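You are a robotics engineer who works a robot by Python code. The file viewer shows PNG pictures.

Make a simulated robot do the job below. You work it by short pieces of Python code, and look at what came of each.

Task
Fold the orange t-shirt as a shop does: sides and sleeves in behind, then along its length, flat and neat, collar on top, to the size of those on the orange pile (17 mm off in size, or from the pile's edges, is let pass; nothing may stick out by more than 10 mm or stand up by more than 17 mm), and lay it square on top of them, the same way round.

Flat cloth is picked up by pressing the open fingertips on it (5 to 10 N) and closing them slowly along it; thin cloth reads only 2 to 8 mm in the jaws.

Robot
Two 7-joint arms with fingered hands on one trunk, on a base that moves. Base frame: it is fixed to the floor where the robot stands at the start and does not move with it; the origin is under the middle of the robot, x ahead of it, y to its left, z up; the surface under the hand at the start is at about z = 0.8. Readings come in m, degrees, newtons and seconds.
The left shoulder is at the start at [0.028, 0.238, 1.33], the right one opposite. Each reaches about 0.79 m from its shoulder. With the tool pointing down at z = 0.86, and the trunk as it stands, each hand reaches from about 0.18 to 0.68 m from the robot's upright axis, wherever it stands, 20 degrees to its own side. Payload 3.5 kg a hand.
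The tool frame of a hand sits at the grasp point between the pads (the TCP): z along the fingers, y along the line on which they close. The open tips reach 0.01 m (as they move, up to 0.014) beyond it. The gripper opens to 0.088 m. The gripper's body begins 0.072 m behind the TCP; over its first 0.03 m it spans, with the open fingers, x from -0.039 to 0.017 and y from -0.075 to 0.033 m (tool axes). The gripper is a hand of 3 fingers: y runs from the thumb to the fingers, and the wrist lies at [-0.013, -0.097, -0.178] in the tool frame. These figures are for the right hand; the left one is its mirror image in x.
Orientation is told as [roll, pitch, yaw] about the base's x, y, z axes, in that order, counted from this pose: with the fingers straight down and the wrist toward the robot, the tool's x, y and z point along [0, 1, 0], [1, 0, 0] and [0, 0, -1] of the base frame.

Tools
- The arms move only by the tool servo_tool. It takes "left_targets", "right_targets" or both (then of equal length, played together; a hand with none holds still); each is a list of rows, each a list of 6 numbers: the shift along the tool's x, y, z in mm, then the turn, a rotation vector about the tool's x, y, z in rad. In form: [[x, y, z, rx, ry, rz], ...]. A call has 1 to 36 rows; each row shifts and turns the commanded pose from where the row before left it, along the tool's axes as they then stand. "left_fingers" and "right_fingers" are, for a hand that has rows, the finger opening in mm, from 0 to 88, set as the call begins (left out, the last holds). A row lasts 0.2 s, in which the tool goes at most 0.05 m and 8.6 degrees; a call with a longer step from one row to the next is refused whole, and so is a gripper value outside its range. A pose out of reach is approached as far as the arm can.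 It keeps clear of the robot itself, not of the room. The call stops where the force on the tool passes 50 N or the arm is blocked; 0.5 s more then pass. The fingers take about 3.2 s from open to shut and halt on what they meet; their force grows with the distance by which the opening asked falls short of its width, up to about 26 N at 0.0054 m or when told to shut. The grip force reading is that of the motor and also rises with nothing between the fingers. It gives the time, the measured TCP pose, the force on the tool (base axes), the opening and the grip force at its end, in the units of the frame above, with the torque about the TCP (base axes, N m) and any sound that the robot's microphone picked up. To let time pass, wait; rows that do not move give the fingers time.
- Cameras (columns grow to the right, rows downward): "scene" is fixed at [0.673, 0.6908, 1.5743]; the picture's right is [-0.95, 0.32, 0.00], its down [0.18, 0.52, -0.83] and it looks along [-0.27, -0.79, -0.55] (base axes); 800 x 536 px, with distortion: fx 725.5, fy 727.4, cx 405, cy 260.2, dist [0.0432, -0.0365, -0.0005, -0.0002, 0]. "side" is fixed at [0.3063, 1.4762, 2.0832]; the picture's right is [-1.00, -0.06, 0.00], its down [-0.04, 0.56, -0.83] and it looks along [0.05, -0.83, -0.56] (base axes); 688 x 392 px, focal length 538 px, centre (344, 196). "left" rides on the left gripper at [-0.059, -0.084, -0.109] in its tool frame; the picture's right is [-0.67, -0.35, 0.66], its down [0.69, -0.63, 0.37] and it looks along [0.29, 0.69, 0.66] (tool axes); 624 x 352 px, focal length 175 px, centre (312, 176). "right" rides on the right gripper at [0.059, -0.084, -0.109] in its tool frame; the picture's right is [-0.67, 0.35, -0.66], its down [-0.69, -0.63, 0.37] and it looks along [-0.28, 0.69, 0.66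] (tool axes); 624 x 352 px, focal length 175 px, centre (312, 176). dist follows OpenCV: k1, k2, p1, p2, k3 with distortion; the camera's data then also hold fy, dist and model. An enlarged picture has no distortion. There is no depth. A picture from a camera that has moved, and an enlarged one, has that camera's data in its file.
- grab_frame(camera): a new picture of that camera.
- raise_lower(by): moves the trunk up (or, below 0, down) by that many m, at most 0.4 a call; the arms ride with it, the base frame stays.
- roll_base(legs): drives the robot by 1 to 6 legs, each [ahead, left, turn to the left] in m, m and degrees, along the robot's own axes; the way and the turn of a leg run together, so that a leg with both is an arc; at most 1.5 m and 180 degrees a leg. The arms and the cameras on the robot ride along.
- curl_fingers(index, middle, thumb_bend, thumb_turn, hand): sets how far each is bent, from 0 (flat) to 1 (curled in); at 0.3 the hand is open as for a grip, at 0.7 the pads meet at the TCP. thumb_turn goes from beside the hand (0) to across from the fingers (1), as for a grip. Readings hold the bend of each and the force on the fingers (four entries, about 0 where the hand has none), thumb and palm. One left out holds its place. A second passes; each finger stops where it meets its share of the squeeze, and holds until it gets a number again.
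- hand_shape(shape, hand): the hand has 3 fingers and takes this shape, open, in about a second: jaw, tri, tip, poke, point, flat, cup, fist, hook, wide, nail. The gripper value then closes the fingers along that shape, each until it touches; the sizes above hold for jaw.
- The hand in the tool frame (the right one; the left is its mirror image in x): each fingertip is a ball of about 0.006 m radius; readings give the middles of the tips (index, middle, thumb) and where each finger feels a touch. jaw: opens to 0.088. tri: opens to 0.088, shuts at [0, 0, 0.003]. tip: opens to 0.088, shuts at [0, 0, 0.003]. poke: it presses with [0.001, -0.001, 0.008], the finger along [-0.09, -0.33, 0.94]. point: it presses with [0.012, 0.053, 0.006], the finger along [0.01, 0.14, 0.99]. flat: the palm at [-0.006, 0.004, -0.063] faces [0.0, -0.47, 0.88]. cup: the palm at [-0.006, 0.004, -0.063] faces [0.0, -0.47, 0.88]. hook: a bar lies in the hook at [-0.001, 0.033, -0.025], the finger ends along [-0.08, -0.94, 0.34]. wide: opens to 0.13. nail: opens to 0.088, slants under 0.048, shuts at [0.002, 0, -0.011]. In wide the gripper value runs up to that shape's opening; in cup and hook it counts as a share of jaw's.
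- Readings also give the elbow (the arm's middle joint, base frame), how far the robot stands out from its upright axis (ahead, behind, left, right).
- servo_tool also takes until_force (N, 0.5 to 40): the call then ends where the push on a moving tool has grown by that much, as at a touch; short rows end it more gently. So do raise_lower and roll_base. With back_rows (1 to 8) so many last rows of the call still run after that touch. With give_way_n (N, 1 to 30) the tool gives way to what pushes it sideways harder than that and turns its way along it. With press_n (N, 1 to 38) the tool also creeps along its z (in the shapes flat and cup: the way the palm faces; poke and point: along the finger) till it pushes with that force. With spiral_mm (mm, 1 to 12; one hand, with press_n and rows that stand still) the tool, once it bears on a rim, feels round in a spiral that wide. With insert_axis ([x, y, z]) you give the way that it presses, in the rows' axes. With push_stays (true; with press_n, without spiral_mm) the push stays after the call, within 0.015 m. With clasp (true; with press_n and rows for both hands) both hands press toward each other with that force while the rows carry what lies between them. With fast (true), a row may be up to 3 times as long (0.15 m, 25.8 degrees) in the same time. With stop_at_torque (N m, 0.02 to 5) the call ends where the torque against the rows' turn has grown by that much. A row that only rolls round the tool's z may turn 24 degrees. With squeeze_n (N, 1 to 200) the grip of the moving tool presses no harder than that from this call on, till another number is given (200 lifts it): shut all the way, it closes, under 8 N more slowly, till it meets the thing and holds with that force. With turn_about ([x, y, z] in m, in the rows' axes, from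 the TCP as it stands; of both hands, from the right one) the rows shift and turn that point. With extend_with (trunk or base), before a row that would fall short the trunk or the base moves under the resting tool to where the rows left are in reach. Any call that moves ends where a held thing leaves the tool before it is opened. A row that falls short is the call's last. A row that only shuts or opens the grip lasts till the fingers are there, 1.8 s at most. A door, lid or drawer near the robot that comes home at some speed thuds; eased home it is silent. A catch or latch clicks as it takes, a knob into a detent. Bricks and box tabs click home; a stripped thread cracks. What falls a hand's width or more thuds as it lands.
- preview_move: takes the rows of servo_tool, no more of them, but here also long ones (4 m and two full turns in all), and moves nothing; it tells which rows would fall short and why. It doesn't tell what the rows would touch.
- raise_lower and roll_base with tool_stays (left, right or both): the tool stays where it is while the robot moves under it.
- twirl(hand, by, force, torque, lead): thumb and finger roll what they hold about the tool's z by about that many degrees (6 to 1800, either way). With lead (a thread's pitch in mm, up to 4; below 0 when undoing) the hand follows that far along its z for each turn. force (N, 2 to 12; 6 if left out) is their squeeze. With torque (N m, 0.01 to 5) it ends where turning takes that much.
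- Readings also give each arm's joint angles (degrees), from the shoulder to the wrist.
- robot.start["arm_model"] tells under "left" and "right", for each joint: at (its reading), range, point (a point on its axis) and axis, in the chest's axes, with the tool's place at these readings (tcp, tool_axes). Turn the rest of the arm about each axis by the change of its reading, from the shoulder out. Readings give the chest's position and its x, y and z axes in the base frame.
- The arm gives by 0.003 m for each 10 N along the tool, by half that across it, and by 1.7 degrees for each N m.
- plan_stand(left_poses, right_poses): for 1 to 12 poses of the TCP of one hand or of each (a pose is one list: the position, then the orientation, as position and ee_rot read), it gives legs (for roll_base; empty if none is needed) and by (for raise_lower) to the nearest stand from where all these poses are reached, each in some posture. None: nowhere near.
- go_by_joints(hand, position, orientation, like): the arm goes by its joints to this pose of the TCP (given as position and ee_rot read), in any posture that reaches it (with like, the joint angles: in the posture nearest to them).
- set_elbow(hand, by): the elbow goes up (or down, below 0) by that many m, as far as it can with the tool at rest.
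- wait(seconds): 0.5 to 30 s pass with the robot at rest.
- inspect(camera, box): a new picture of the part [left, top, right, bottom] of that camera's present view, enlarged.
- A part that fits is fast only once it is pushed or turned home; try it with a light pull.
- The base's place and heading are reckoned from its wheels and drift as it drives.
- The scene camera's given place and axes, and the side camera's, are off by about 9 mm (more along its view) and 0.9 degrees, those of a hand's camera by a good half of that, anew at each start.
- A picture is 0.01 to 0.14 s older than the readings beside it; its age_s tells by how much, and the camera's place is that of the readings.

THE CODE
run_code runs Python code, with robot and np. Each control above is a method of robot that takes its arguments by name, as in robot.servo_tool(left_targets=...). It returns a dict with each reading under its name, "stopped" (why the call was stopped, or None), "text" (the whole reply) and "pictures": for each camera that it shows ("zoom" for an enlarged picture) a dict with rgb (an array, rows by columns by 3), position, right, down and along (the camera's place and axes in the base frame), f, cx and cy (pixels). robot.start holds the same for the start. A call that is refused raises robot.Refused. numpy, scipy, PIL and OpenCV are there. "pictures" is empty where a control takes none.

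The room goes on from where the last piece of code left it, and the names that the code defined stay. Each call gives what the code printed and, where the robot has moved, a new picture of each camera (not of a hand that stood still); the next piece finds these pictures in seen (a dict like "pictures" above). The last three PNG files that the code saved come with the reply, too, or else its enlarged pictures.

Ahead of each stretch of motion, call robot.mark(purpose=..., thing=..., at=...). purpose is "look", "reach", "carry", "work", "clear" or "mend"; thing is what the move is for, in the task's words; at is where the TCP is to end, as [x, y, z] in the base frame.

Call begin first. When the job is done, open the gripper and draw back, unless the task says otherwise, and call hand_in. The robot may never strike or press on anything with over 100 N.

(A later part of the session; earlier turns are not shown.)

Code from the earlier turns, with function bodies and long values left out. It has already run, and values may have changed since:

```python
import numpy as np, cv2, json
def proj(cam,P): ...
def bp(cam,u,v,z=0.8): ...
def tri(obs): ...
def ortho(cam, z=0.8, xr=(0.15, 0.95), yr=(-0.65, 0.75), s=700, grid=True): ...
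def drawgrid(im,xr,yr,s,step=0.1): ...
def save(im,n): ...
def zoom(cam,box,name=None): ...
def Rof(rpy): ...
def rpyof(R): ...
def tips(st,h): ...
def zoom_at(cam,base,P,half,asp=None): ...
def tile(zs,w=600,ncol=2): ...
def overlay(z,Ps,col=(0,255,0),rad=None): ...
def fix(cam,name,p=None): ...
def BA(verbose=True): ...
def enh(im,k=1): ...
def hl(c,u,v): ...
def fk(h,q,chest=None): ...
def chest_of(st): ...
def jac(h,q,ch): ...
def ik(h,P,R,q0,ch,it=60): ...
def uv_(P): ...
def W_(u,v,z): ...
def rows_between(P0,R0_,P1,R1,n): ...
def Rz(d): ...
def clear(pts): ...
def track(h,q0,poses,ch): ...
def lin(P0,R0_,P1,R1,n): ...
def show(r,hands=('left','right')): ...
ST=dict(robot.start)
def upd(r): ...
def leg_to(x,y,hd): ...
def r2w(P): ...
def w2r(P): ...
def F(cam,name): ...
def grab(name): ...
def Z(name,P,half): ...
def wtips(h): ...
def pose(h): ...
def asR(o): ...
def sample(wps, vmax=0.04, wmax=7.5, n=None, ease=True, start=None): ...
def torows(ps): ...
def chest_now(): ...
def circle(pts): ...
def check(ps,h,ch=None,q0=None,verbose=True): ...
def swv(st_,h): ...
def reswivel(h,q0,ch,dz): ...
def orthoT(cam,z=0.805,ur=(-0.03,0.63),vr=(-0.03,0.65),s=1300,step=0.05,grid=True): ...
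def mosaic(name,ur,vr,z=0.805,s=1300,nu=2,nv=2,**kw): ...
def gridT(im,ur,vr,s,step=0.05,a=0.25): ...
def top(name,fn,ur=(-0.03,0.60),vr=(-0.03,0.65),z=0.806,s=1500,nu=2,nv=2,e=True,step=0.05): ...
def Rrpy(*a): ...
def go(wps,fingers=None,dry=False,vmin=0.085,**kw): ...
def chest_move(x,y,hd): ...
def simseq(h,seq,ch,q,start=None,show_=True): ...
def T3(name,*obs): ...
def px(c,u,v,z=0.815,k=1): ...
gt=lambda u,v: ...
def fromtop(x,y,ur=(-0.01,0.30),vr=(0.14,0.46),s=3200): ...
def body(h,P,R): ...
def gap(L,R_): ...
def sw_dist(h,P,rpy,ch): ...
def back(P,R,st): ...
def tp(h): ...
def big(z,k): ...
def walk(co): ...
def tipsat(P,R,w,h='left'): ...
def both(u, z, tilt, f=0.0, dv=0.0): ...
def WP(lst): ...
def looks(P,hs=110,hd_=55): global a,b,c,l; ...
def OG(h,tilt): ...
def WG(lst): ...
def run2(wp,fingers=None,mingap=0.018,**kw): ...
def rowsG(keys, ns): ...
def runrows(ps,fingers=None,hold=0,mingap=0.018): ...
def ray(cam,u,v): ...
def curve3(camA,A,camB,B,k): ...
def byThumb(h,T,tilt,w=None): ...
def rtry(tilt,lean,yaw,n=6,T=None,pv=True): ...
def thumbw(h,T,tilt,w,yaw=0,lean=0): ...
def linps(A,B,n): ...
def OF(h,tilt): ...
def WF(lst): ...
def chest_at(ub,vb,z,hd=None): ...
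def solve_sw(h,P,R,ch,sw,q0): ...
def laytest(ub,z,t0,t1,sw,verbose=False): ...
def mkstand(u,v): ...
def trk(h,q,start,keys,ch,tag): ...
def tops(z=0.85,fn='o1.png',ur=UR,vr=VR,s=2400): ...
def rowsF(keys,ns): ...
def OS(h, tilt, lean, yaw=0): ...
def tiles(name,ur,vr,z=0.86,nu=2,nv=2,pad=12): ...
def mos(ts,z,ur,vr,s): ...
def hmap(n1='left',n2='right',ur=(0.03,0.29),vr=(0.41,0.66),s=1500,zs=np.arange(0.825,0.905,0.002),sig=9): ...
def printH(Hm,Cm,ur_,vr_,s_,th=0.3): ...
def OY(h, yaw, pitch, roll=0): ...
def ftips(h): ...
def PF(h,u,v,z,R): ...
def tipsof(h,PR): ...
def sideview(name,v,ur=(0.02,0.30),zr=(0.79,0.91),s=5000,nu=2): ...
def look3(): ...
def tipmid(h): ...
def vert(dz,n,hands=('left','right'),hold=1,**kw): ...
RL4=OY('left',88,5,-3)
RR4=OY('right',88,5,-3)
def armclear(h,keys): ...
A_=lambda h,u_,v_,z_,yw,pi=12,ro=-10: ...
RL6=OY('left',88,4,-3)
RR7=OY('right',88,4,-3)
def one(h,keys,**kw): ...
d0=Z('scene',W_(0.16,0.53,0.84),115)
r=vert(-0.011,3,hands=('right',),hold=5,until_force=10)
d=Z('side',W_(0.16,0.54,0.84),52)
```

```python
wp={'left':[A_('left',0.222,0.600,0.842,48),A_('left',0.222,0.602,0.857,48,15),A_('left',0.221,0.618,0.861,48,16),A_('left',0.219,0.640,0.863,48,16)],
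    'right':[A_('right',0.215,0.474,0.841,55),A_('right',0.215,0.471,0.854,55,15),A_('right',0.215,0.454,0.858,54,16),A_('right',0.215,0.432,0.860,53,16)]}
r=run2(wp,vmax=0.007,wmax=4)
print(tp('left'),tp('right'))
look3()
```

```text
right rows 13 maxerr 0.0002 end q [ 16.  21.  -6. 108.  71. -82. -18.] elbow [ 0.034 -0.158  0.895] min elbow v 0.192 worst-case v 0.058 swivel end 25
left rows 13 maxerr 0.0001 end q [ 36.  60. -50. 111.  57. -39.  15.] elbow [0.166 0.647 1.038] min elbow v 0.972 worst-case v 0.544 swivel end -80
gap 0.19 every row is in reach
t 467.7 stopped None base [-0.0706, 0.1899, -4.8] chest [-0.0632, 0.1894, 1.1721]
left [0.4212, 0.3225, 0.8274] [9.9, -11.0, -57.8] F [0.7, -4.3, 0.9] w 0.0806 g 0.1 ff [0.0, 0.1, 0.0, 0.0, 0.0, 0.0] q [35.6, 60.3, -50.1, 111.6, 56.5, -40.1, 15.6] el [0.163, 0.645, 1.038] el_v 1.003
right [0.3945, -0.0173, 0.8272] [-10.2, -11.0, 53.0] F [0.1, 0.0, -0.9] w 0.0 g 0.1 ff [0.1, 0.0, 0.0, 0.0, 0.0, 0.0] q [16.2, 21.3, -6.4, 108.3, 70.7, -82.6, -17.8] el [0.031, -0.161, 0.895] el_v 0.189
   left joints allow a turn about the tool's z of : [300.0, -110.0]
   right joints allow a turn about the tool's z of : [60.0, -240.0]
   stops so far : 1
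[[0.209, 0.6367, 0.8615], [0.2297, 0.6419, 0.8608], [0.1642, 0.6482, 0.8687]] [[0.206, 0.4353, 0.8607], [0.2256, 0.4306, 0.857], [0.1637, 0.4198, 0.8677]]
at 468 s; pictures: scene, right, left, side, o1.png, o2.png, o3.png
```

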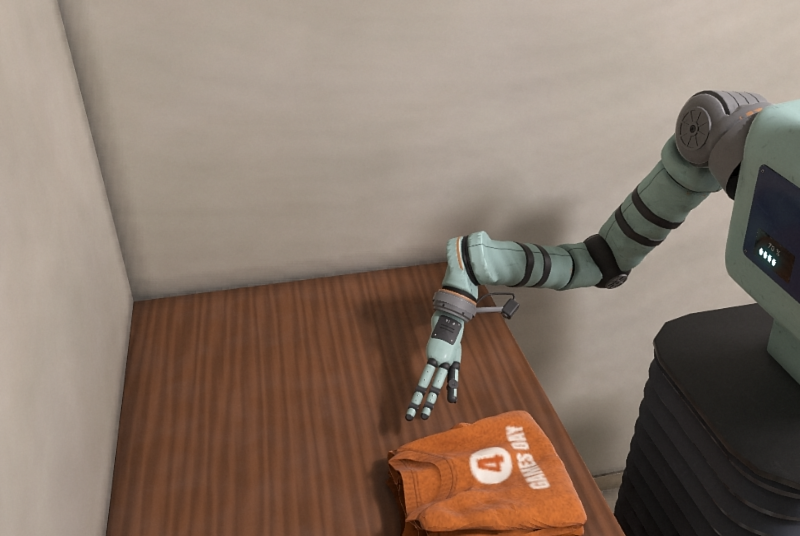

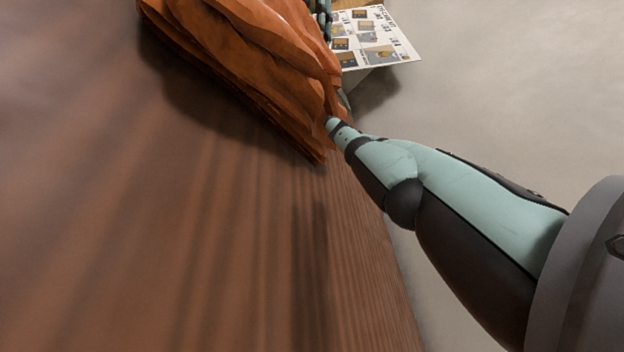

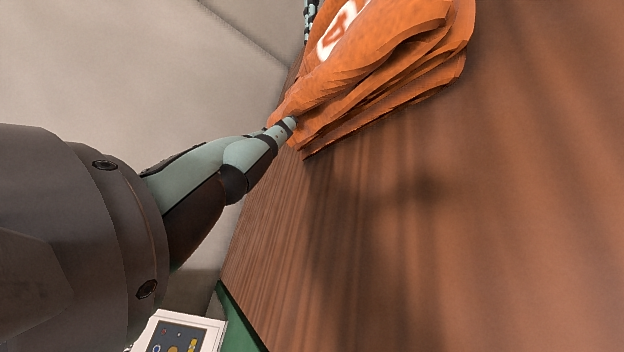

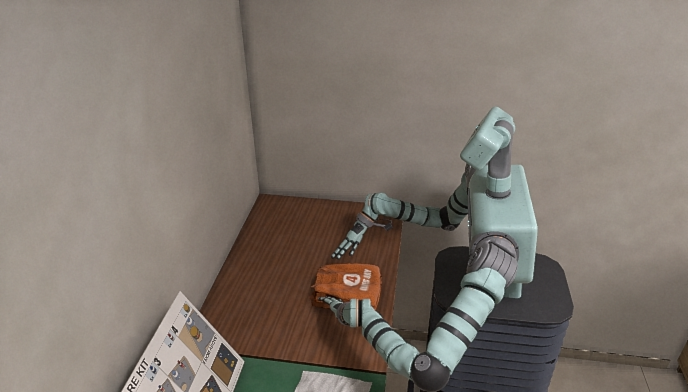

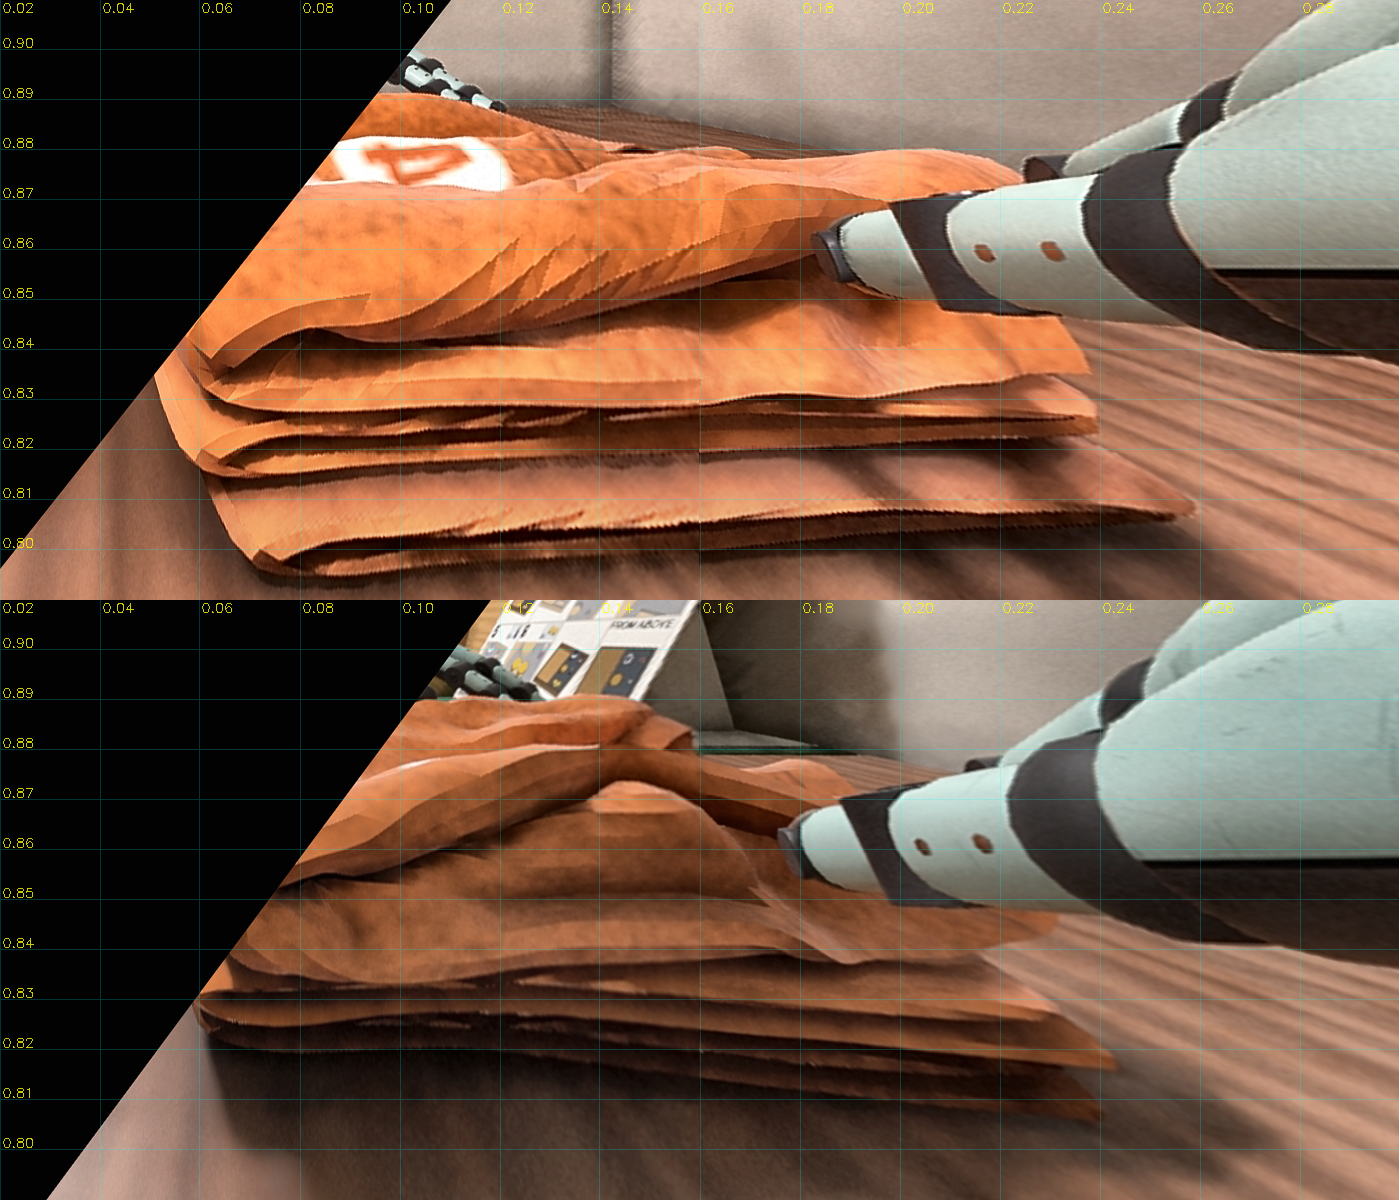

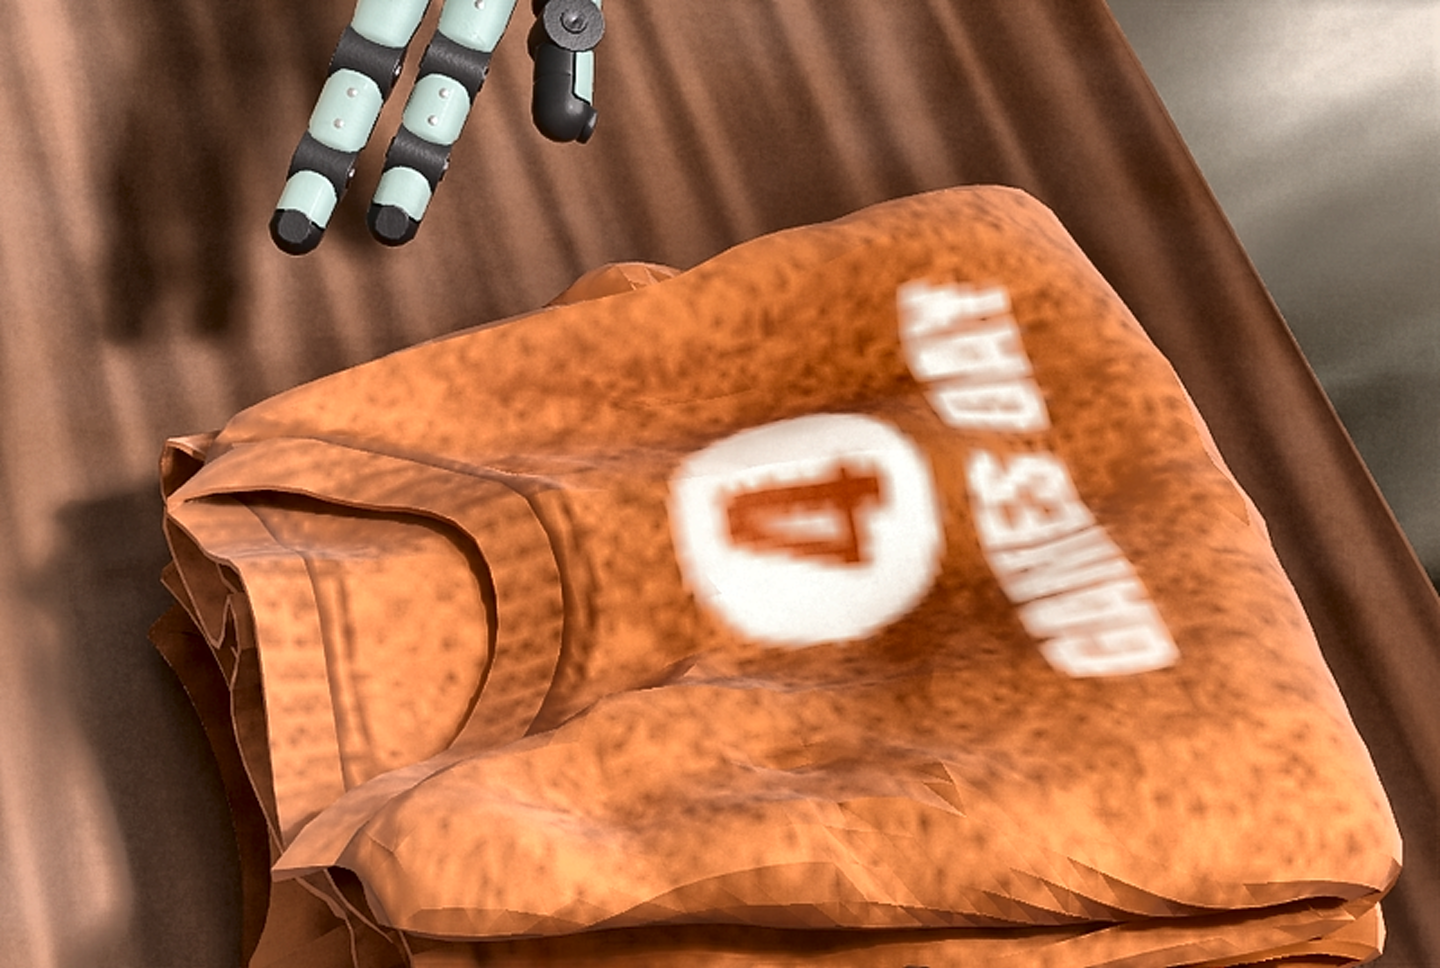

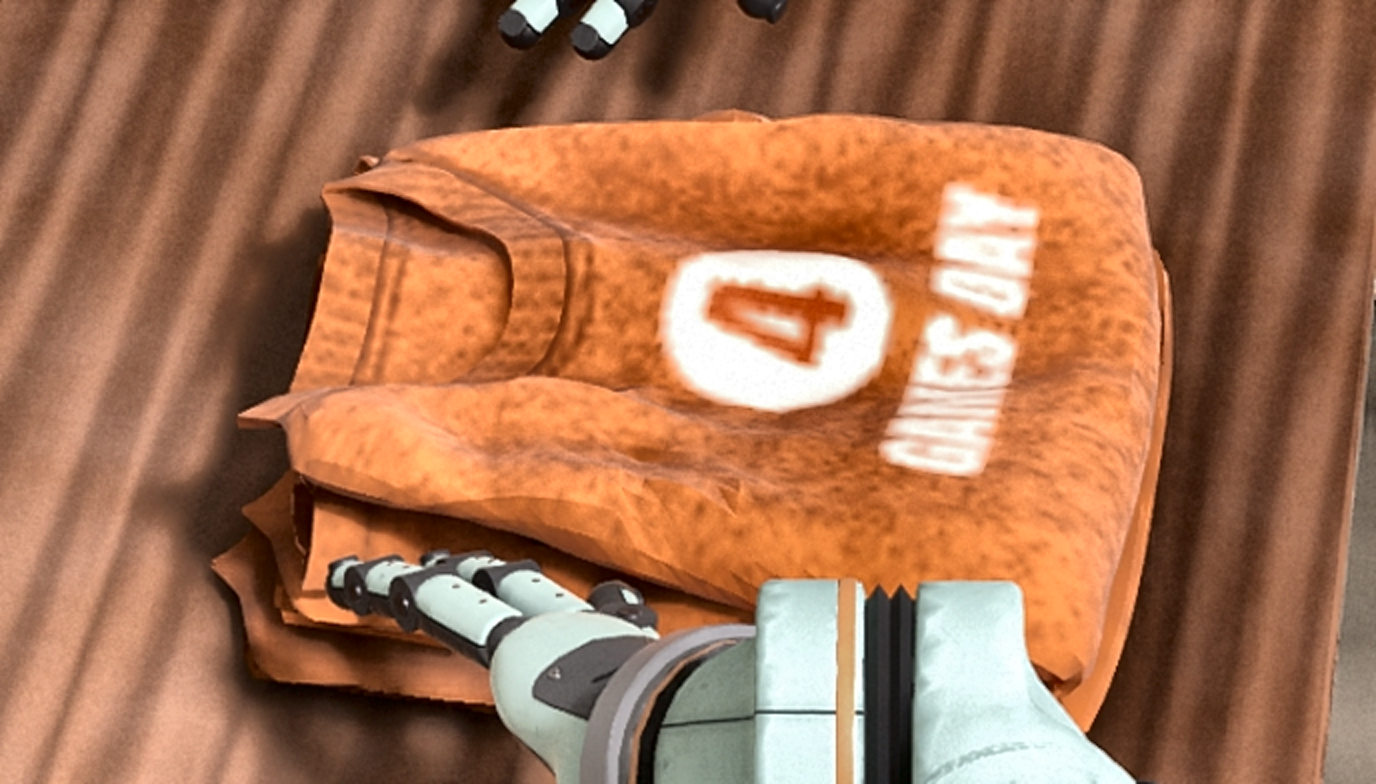

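```python
import inspect as _i
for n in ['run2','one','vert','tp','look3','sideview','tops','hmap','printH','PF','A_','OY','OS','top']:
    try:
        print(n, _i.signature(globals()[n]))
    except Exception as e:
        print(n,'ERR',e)
print(tp('left'),tp('right'))
look3()
```

```text
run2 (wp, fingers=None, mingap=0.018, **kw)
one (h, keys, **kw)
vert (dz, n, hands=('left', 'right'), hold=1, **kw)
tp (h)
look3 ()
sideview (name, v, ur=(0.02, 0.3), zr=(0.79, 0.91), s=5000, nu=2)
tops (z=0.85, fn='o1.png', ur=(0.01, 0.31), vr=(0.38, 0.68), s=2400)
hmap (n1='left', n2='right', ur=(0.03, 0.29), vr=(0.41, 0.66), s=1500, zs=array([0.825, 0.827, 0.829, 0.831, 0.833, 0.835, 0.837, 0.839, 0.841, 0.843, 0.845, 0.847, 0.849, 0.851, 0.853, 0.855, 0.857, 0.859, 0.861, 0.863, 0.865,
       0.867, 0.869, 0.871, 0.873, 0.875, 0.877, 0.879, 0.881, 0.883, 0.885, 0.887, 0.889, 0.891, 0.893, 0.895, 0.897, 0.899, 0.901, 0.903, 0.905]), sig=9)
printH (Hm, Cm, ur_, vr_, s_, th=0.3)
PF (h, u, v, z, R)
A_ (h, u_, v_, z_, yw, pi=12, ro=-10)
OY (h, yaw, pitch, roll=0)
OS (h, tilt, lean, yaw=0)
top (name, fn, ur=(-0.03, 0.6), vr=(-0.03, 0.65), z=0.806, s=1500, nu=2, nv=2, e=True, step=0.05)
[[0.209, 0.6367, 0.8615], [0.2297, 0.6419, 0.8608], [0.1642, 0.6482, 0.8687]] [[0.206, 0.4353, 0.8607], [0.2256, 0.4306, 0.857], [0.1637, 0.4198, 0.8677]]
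at 468 s; pictures: o1.png, o2.png, o3.png
```

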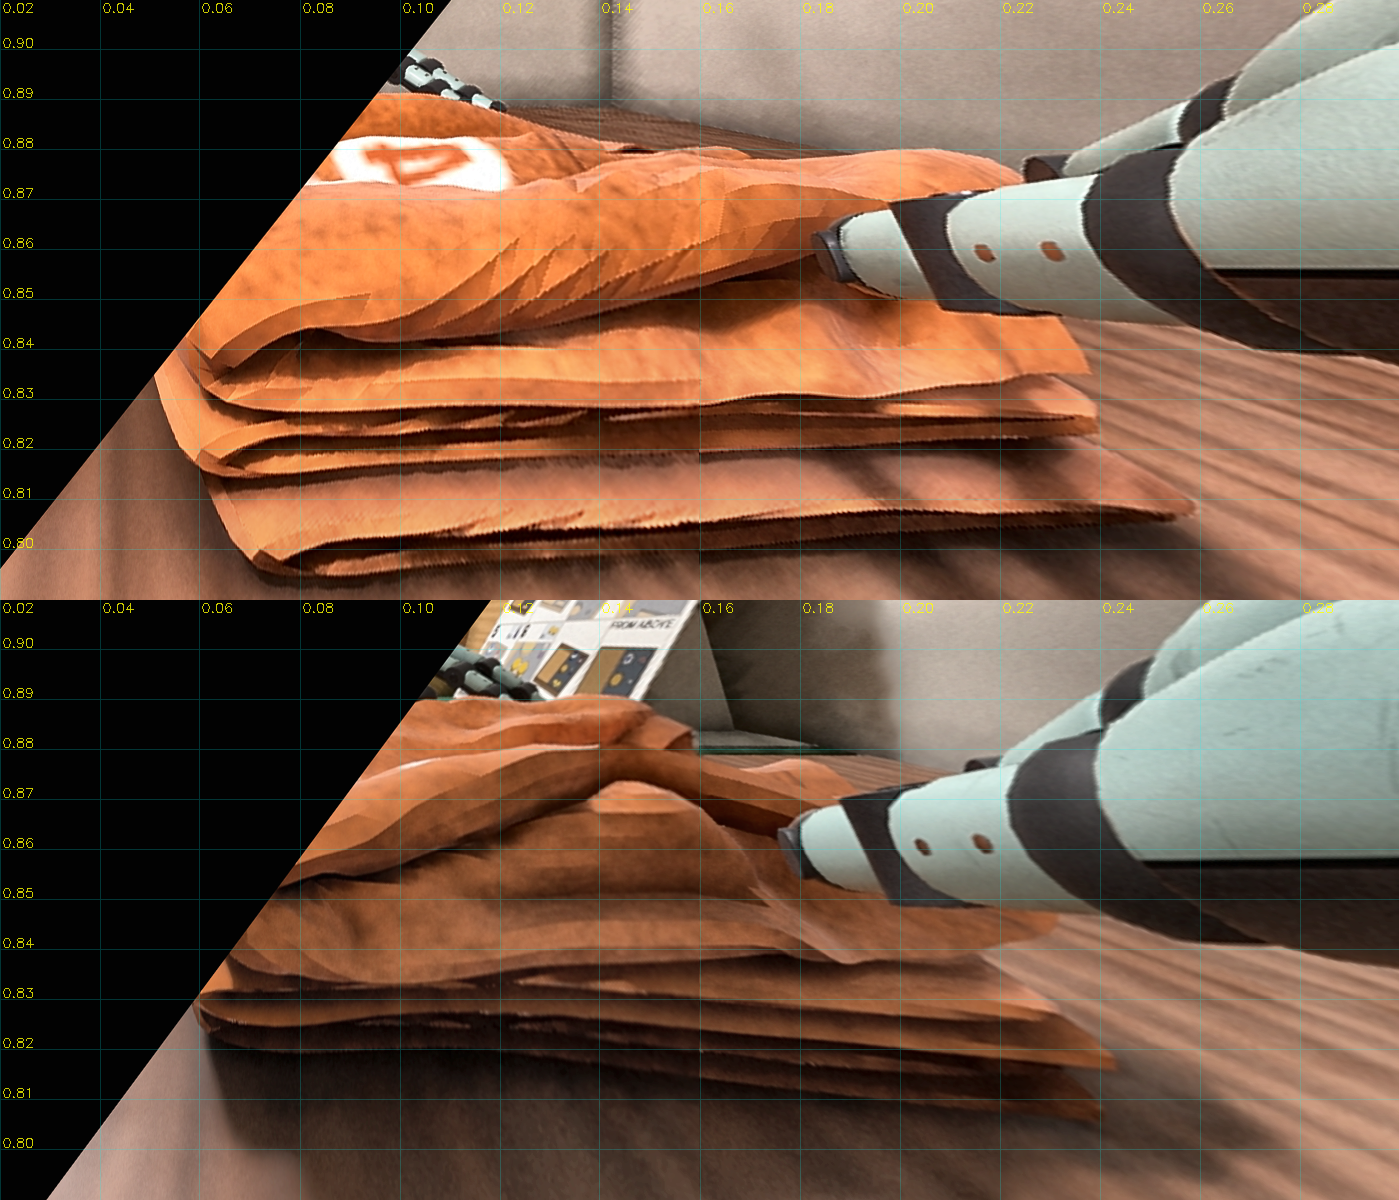

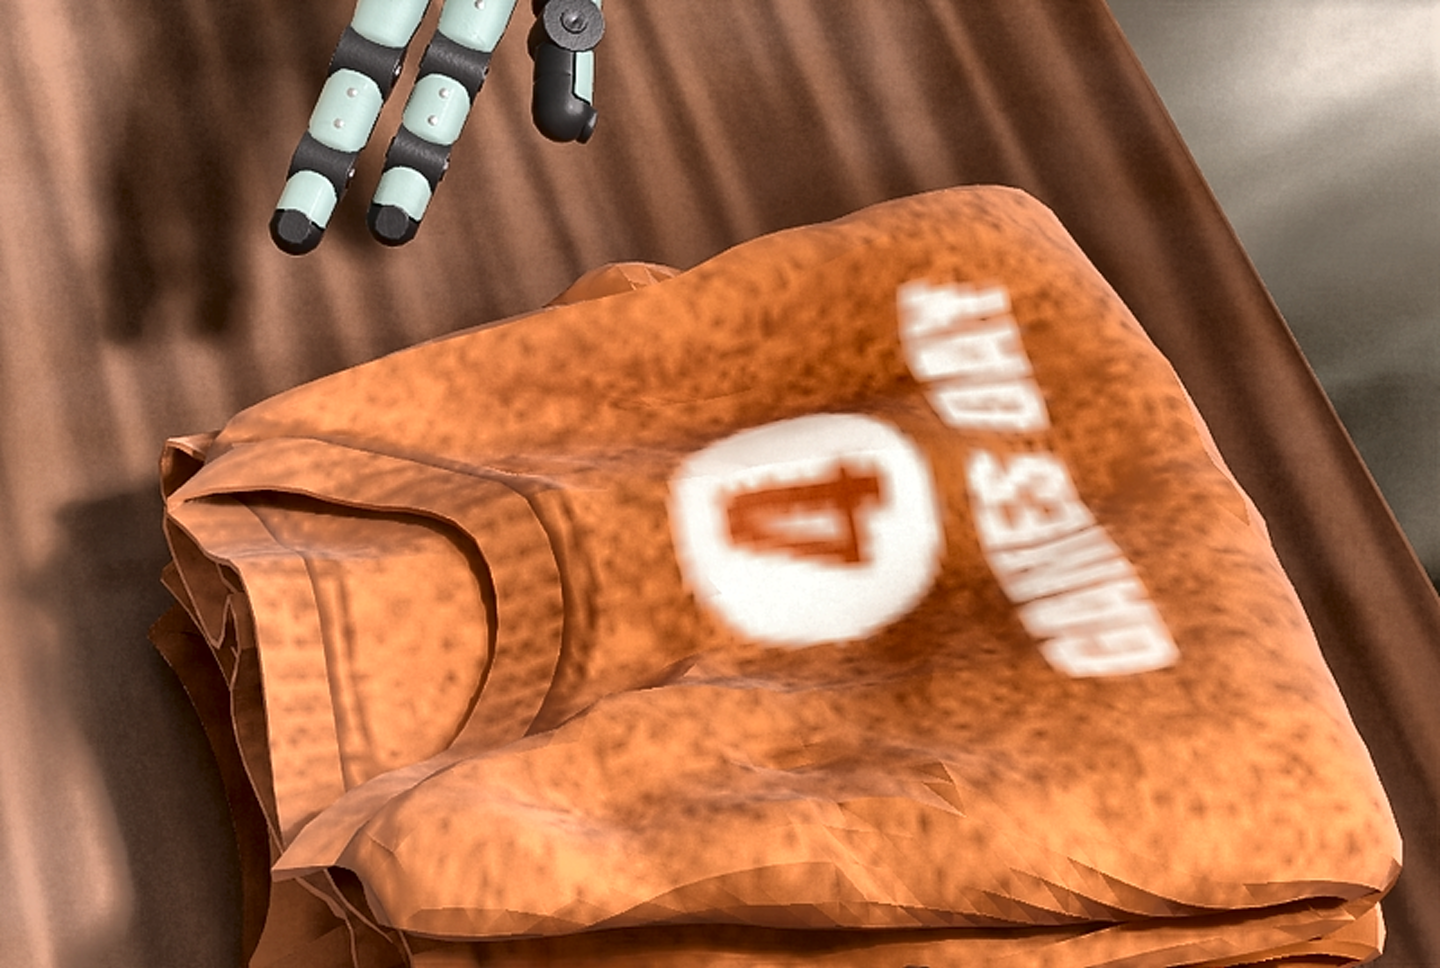

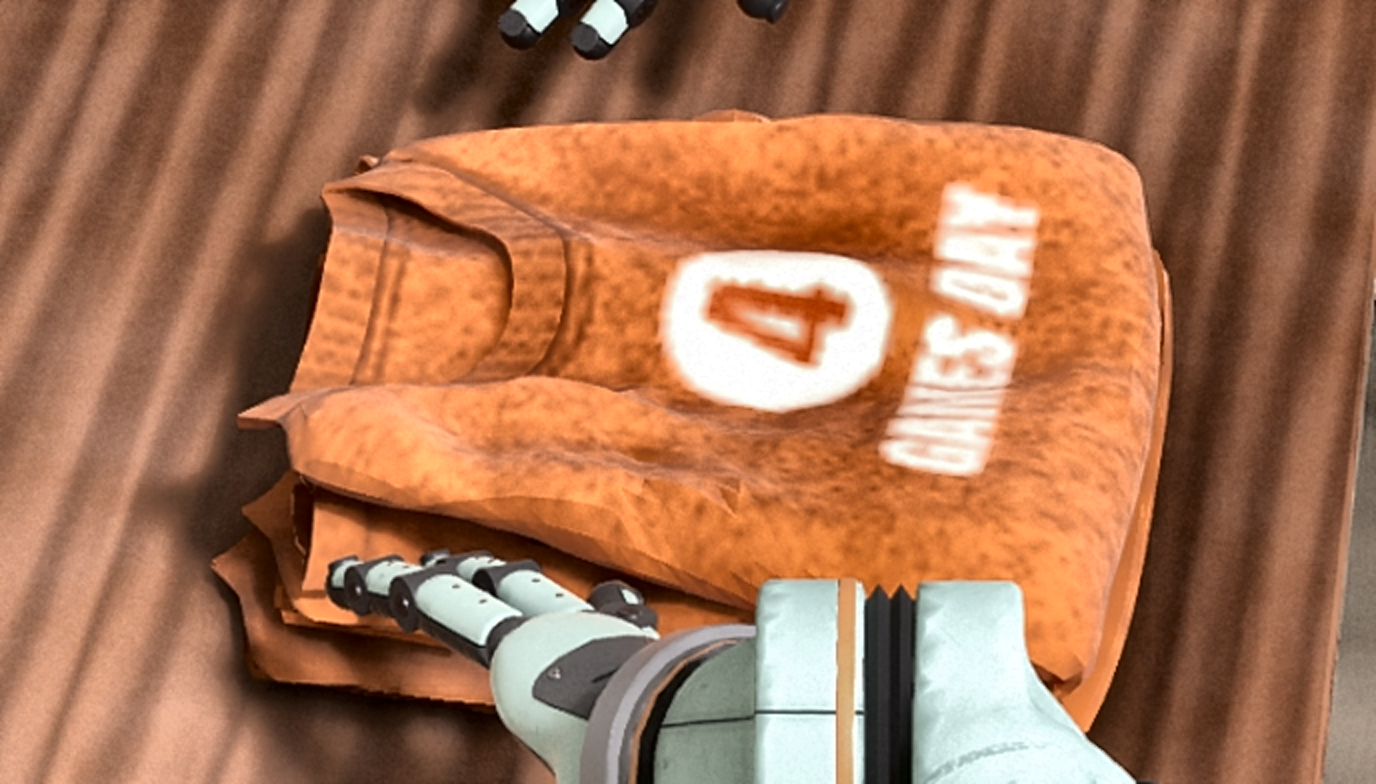

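```python
for h,R in (('left',RL4),('right',RR4),('left',RL6),('right',RR7)):
    best=None
    for ro in range(-20,21):
        for pi in range(0,10):
            d=np.linalg.norm(OY(h,88,pi,ro)-R)
            if best is None or d<best[0]: best=(d,pi,ro)
    print(h,best)
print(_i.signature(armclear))
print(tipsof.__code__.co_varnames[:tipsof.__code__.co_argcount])
print(ST.keys() if isinstance(ST,dict) else type(ST))
```

```text
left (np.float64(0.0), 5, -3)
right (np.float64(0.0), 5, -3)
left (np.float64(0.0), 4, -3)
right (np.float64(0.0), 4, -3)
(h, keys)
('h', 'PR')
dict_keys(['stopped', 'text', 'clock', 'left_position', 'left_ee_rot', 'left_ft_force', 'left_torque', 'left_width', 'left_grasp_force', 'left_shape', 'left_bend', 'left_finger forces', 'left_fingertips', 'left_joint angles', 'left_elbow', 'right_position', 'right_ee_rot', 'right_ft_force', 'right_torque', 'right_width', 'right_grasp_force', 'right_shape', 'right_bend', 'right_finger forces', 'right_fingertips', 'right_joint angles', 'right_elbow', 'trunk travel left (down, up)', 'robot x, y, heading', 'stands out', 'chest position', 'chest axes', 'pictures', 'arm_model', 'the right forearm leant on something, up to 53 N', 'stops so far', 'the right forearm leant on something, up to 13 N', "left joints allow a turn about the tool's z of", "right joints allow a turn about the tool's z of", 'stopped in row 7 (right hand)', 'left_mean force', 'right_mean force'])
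at 468 s; pictures: none, as the robot has not moved
```

```python
PL=PF('left',0.225,0.572,0.888,RL4); PR_=PF('right',0.238,0.522,0.888,RR4)
print(PL[0],PR_[0])
robot.mark(purpose='work',thing='pat the folded orange t-shirt flat',at=[float(x) for x in PR_[0]])
r=run2({'left':[A_('left',0.221,0.640,0.886,60,12,-7),PL],'right':[A_('right',0.219,0.434,0.886,64,12,-7),PR_]},vmax=0.02,wmax=0.1)
print(tp('left'),tp('right'),uv_(np.array(ST['right_elbow'])),ST['stopped'])
look3()
```

```text
[0.471 0.257 0.838] [0.466 0.066 0.841]
right rows 413 maxerr 0.0000 end q [ 43.  17.  -9.  65. 109. -96. -49.] elbow [ 0.168 -0.122  0.955] min elbow v 0.176 worst-case v 0.057 swivel end 24
left rows 413 maxerr 0.0000 end q [ 51.  42. -49.  69. 139. -67. -66.] elbow [0.241 0.554 1.023] min elbow v 0.919 worst-case v 0.561 swivel end -71
Traceback (most recent call last):
  File "code264", line 4, in <module>
    r=run2({'left':[A_('left',0.221,0.640,0.886,60,12,-7),PL],'right':[A_('right',0.219,0.434,0.886,64,12,-7),PR_]},vmax=0.02,wmax=0.1)
  File "code143", line 8, in run2
    pv=robot.preview_move(left_targets=torows(sp['left']),right_targets=torows(sp['right']))
Refused: the rows must be a list of 1 to 36 entries
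at 468 s; pictures: none, as the robot has not moved
```

```python
r=run2({'left':[A_('left',0.221,0.640,0.886,60,12,-7),PL],'right':[A_('right',0.219,0.434,0.886,64,12,-7),PR_]},vmax=0.02,wmax=6)
print(tp('left'),tp('right'),uv_(np.array(ST['right_elbow'])),ST['stopped'])
look3()
```

```text
right rows 10 maxerr 0.0000 end q [ 43.  17. -10.  65. 109. -95. -49.] elbow [ 0.169 -0.124  0.956] min elbow v 0.175 worst-case v 0.057 swivel end 25
left rows 10 maxerr 0.0001 end q [ 52.  43. -51.  69. 141. -65. -68.] elbow [0.244 0.556 1.029] min elbow v 0.921 worst-case v 0.566 swivel end -74
gap 0.15 every row is in reach
t 470.2 stopped None base [-0.0706, 0.1899, -4.8] chest [-0.0618, 0.1893, 1.1721]
left [0.4679, 0.2557, 0.8384] [3.2, -23.1, -94.6] F [-2.0, 1.5, 1.6] w 0.0806 g 0.0 ff [0.1, 0.0, 0.0, 0.1, 0.0, 0.0] q [50.9, 42.5, -49.0, 70.2, 139.4, -66.1, -65.8] el [0.237, 0.556, 1.025] el_v 0.921
right [0.463, 0.0656, 0.8416] [-3.3, -23.2, 84.6] F [-0.6, 0.5, 0.3] w 0.0 g 0.0 ff [0.0, 0.0, 0.0, 0.1, 0.0, 0.0] q [42.4, 18.1, -10.4, 66.8, 109.6, -94.3, -48.7] el [0.162, -0.13, 0.954] el_v 0.231
   left joints allow a turn about the tool's z of : [180.0, -40.0]
   right joints allow a turn about the tool's z of : [110.0, -60.0]
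   stops so far : 1
[[0.2154, 0.5764, 0.889], [0.2348, 0.5673, 0.8879], [0.1904, 0.6136, 0.8922]] [[0.228, 0.5193, 0.8916], [0.2468, 0.5266, 0.8864], [0.2016, 0.4834, 0.8948]] [-0.048  0.231] None
at 470 s; pictures: scene, right, left, side, o1.png, o2.png, o3.png
```

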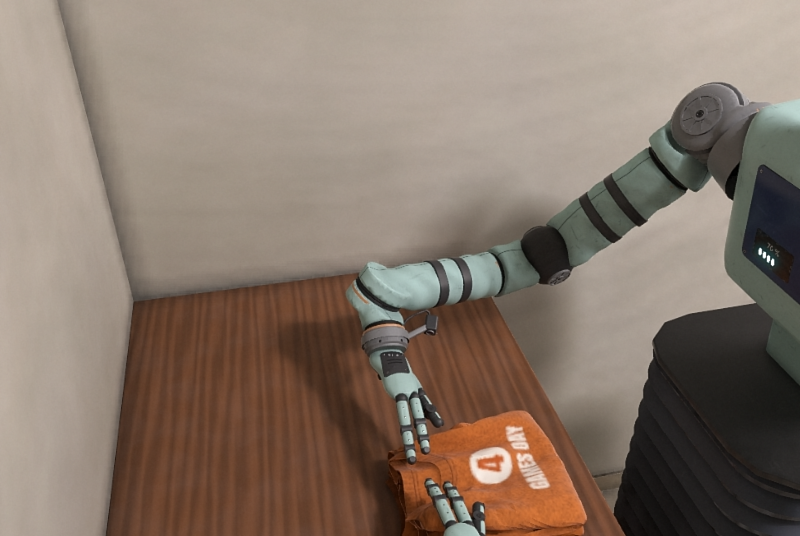

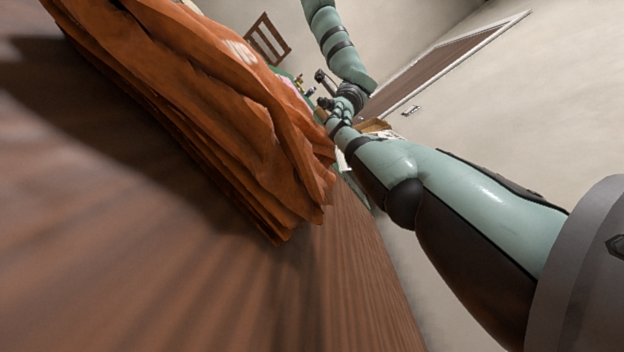

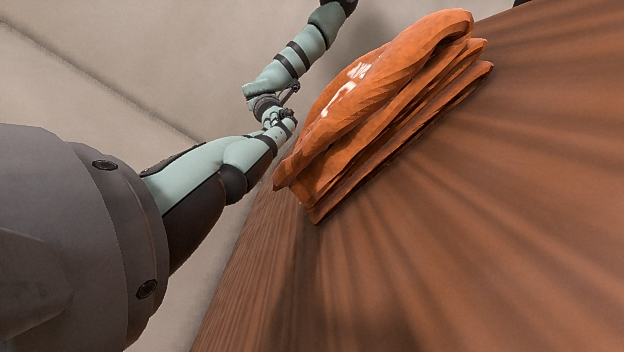

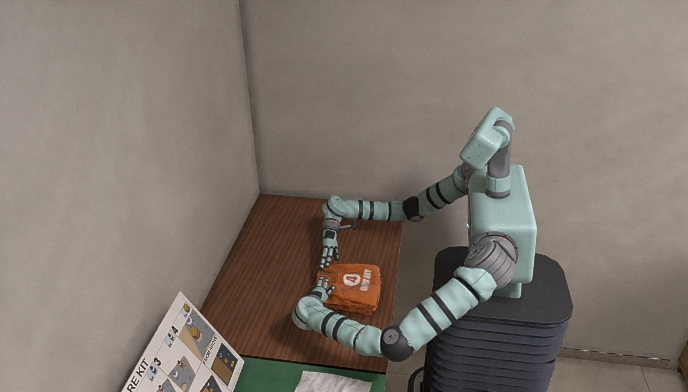

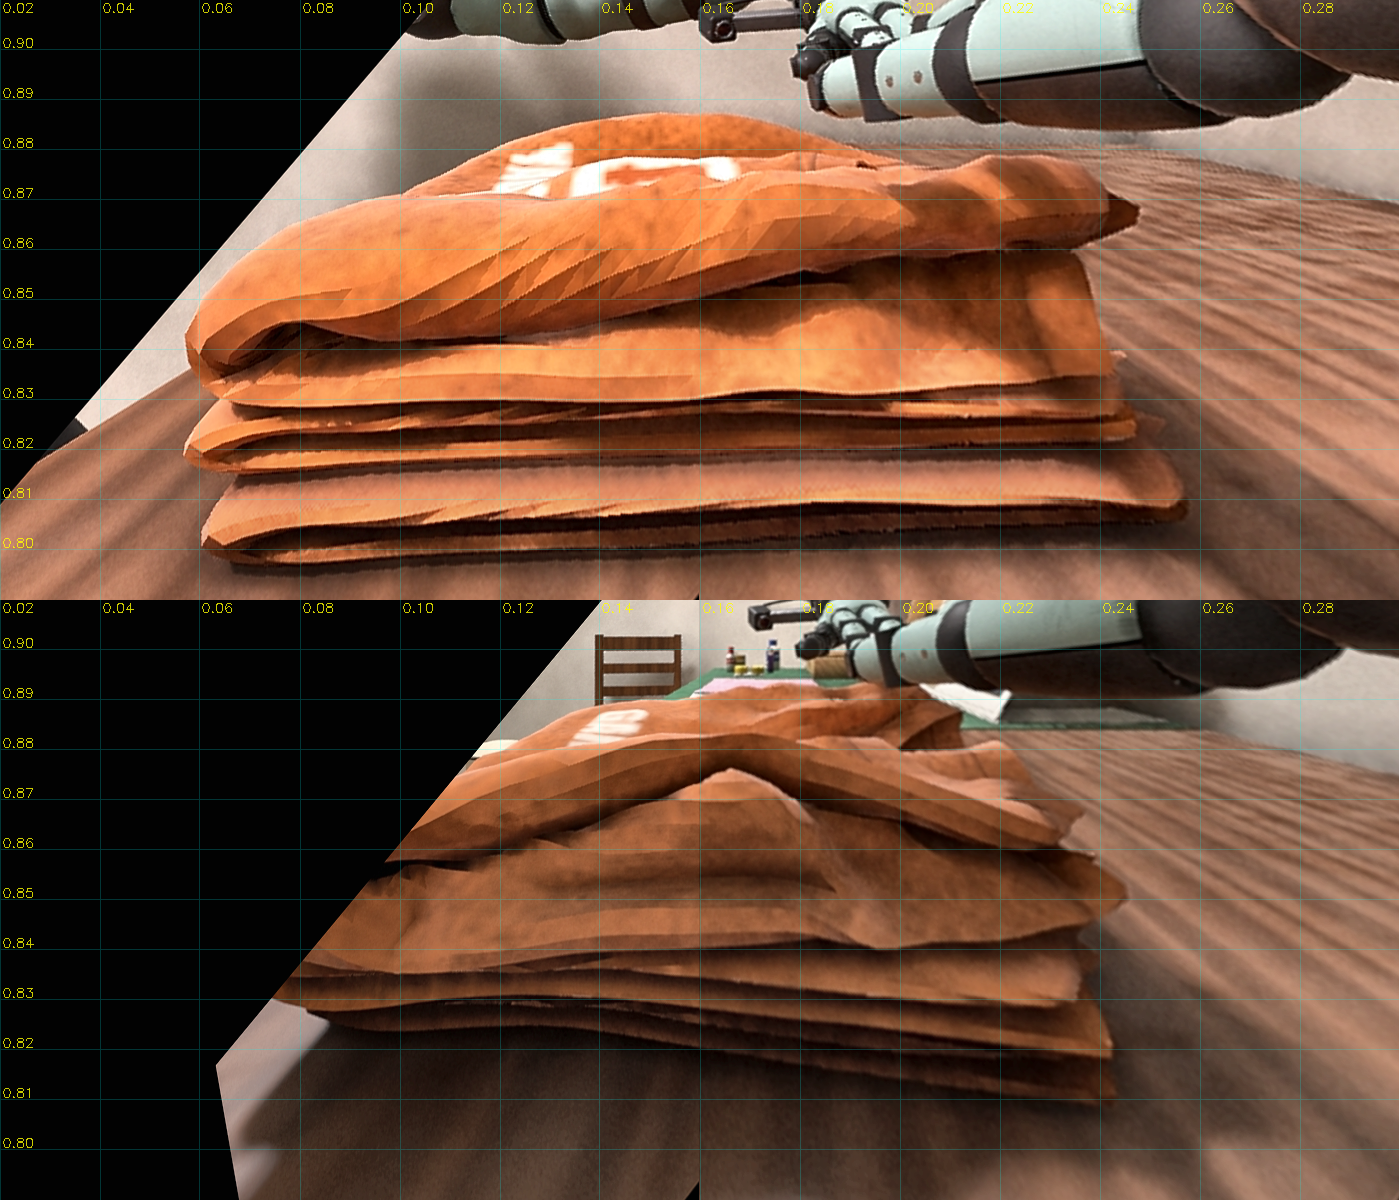

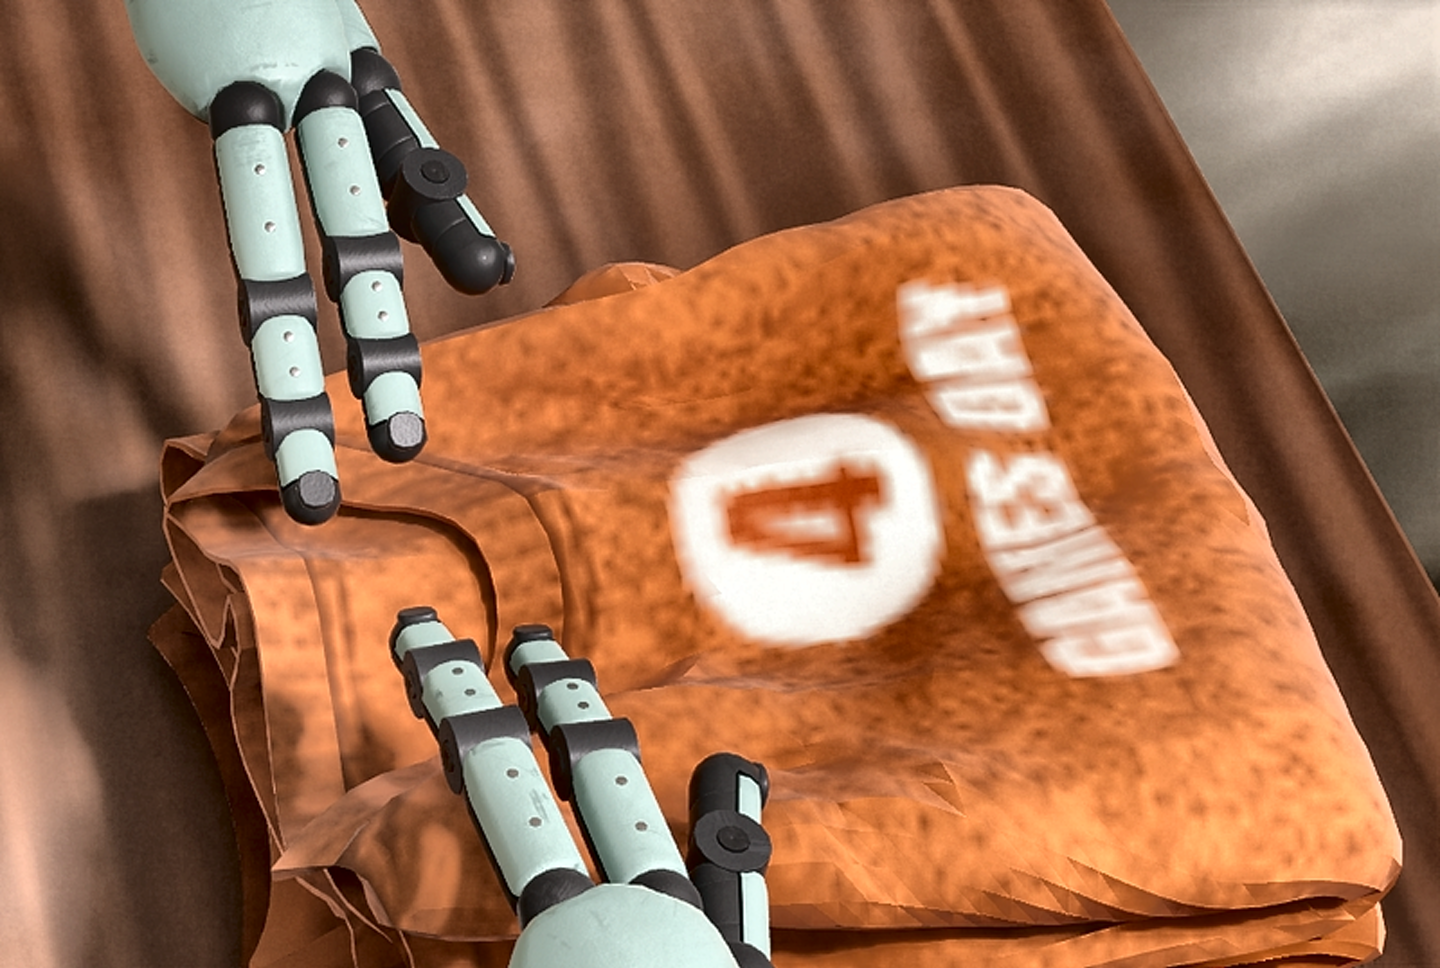

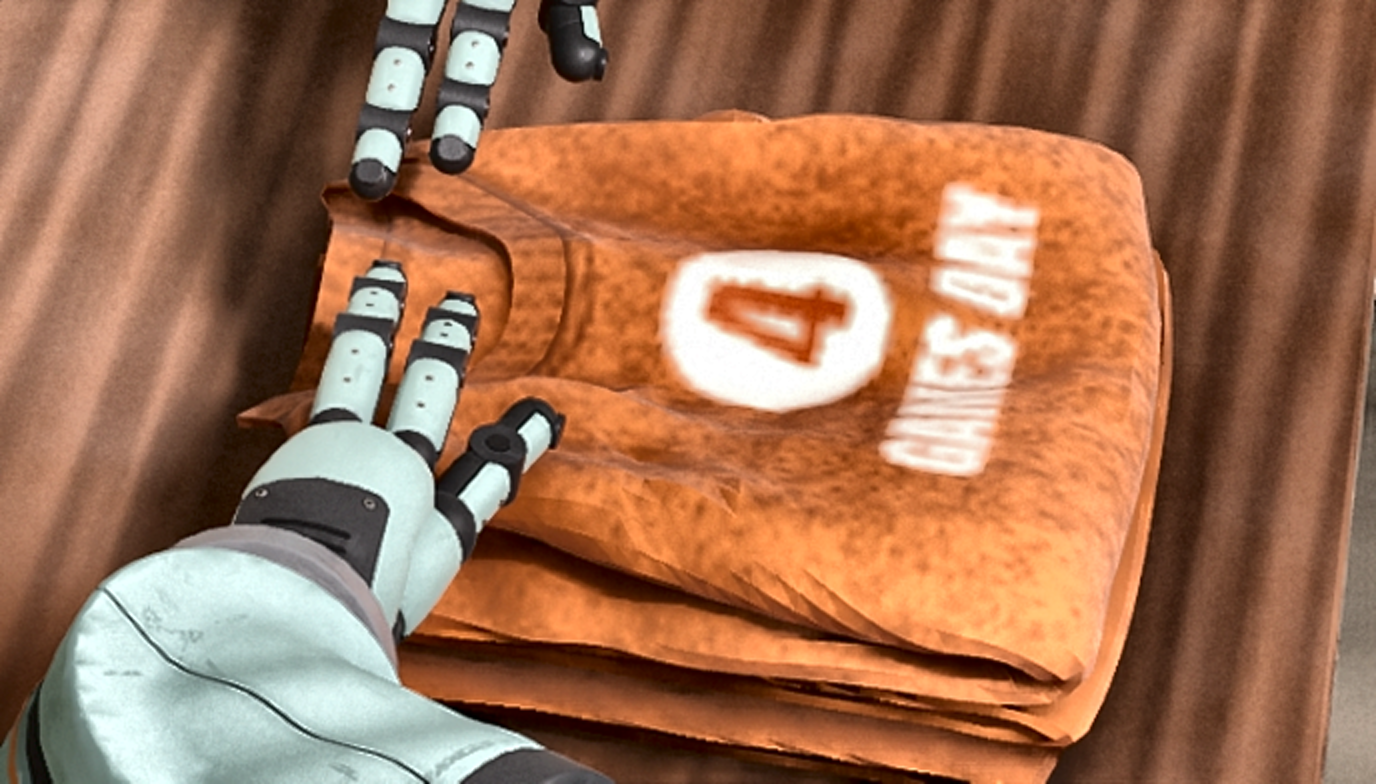

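```python
r=run2({'left':[PF('left',0.228,0.570,0.859,RL4),PF('left',0.228,0.582,0.851,RL4)],'right':[PF('right',0.240,0.522,0.856,RR4),PF('right',0.240,0.508,0.847,RR4)]},vmax=0.007,wmax=6)
print(tp('left'),tp('right'),ST['stopped'])
look3()
```

```text
right rows 10 maxerr 0.0001 end q [ 43.  17.  -9.  57. 109. -94. -59.] elbow [ 0.169 -0.121  0.954] min elbow v 0.236 worst-case v 0.160 swivel end 24
left rows 10 maxerr 0.0001 end q [ 50.  38. -48.  61. 141. -69. -72.] elbow [0.239 0.541 1.009] min elbow v 0.904 worst-case v 0.645 swivel end -70
gap 0.147 every row is in reach
t 472.6 stopped None base [-0.0706, 0.1899, -4.8] chest [-0.0619, 0.1892, 1.1719]
left [0.4721, 0.2656, 0.801] [3.2, -23.0, -94.5] F [2.1, -4.1, 2.8] w 0.0806 g 0.1 ff [0.0, 0.0, 0.1, 0.1, 0.0, 0.0] q [49.9, 39.1, -49.4, 61.8, 141.8, -68.2, -72.8] el [0.235, 0.542, 1.012] el_v 0.907
right [0.4646, 0.0498, 0.8001] [-3.1, -22.9, 84.5] F [0.2, 0.7, 1.8] w 0.0 g 0.1 ff [0.0, 0.1, 0.1, 0.0, 0.0, 0.1] q [42.5, 17.1, -9.0, 57.8, 109.2, -93.6, -57.7] el [0.163, -0.125, 0.953] el_v 0.236
   left joints allow a turn about the tool's z of : [50.0, -40.0]
   right joints allow a turn about the tool's z of : [110.0, -40.0]
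   stops so far : 1
[[0.2189, 0.5865, 0.8515], [0.2382, 0.5774, 0.8504], [0.1942, 0.624, 0.8554]] [[0.2311, 0.5039, 0.8498], [0.2496, 0.5114, 0.8458], [0.2047, 0.4681, 0.8533]] None
at 473 s; pictures: scene, right, left, side, o1.png, o2.png, o3.png
```

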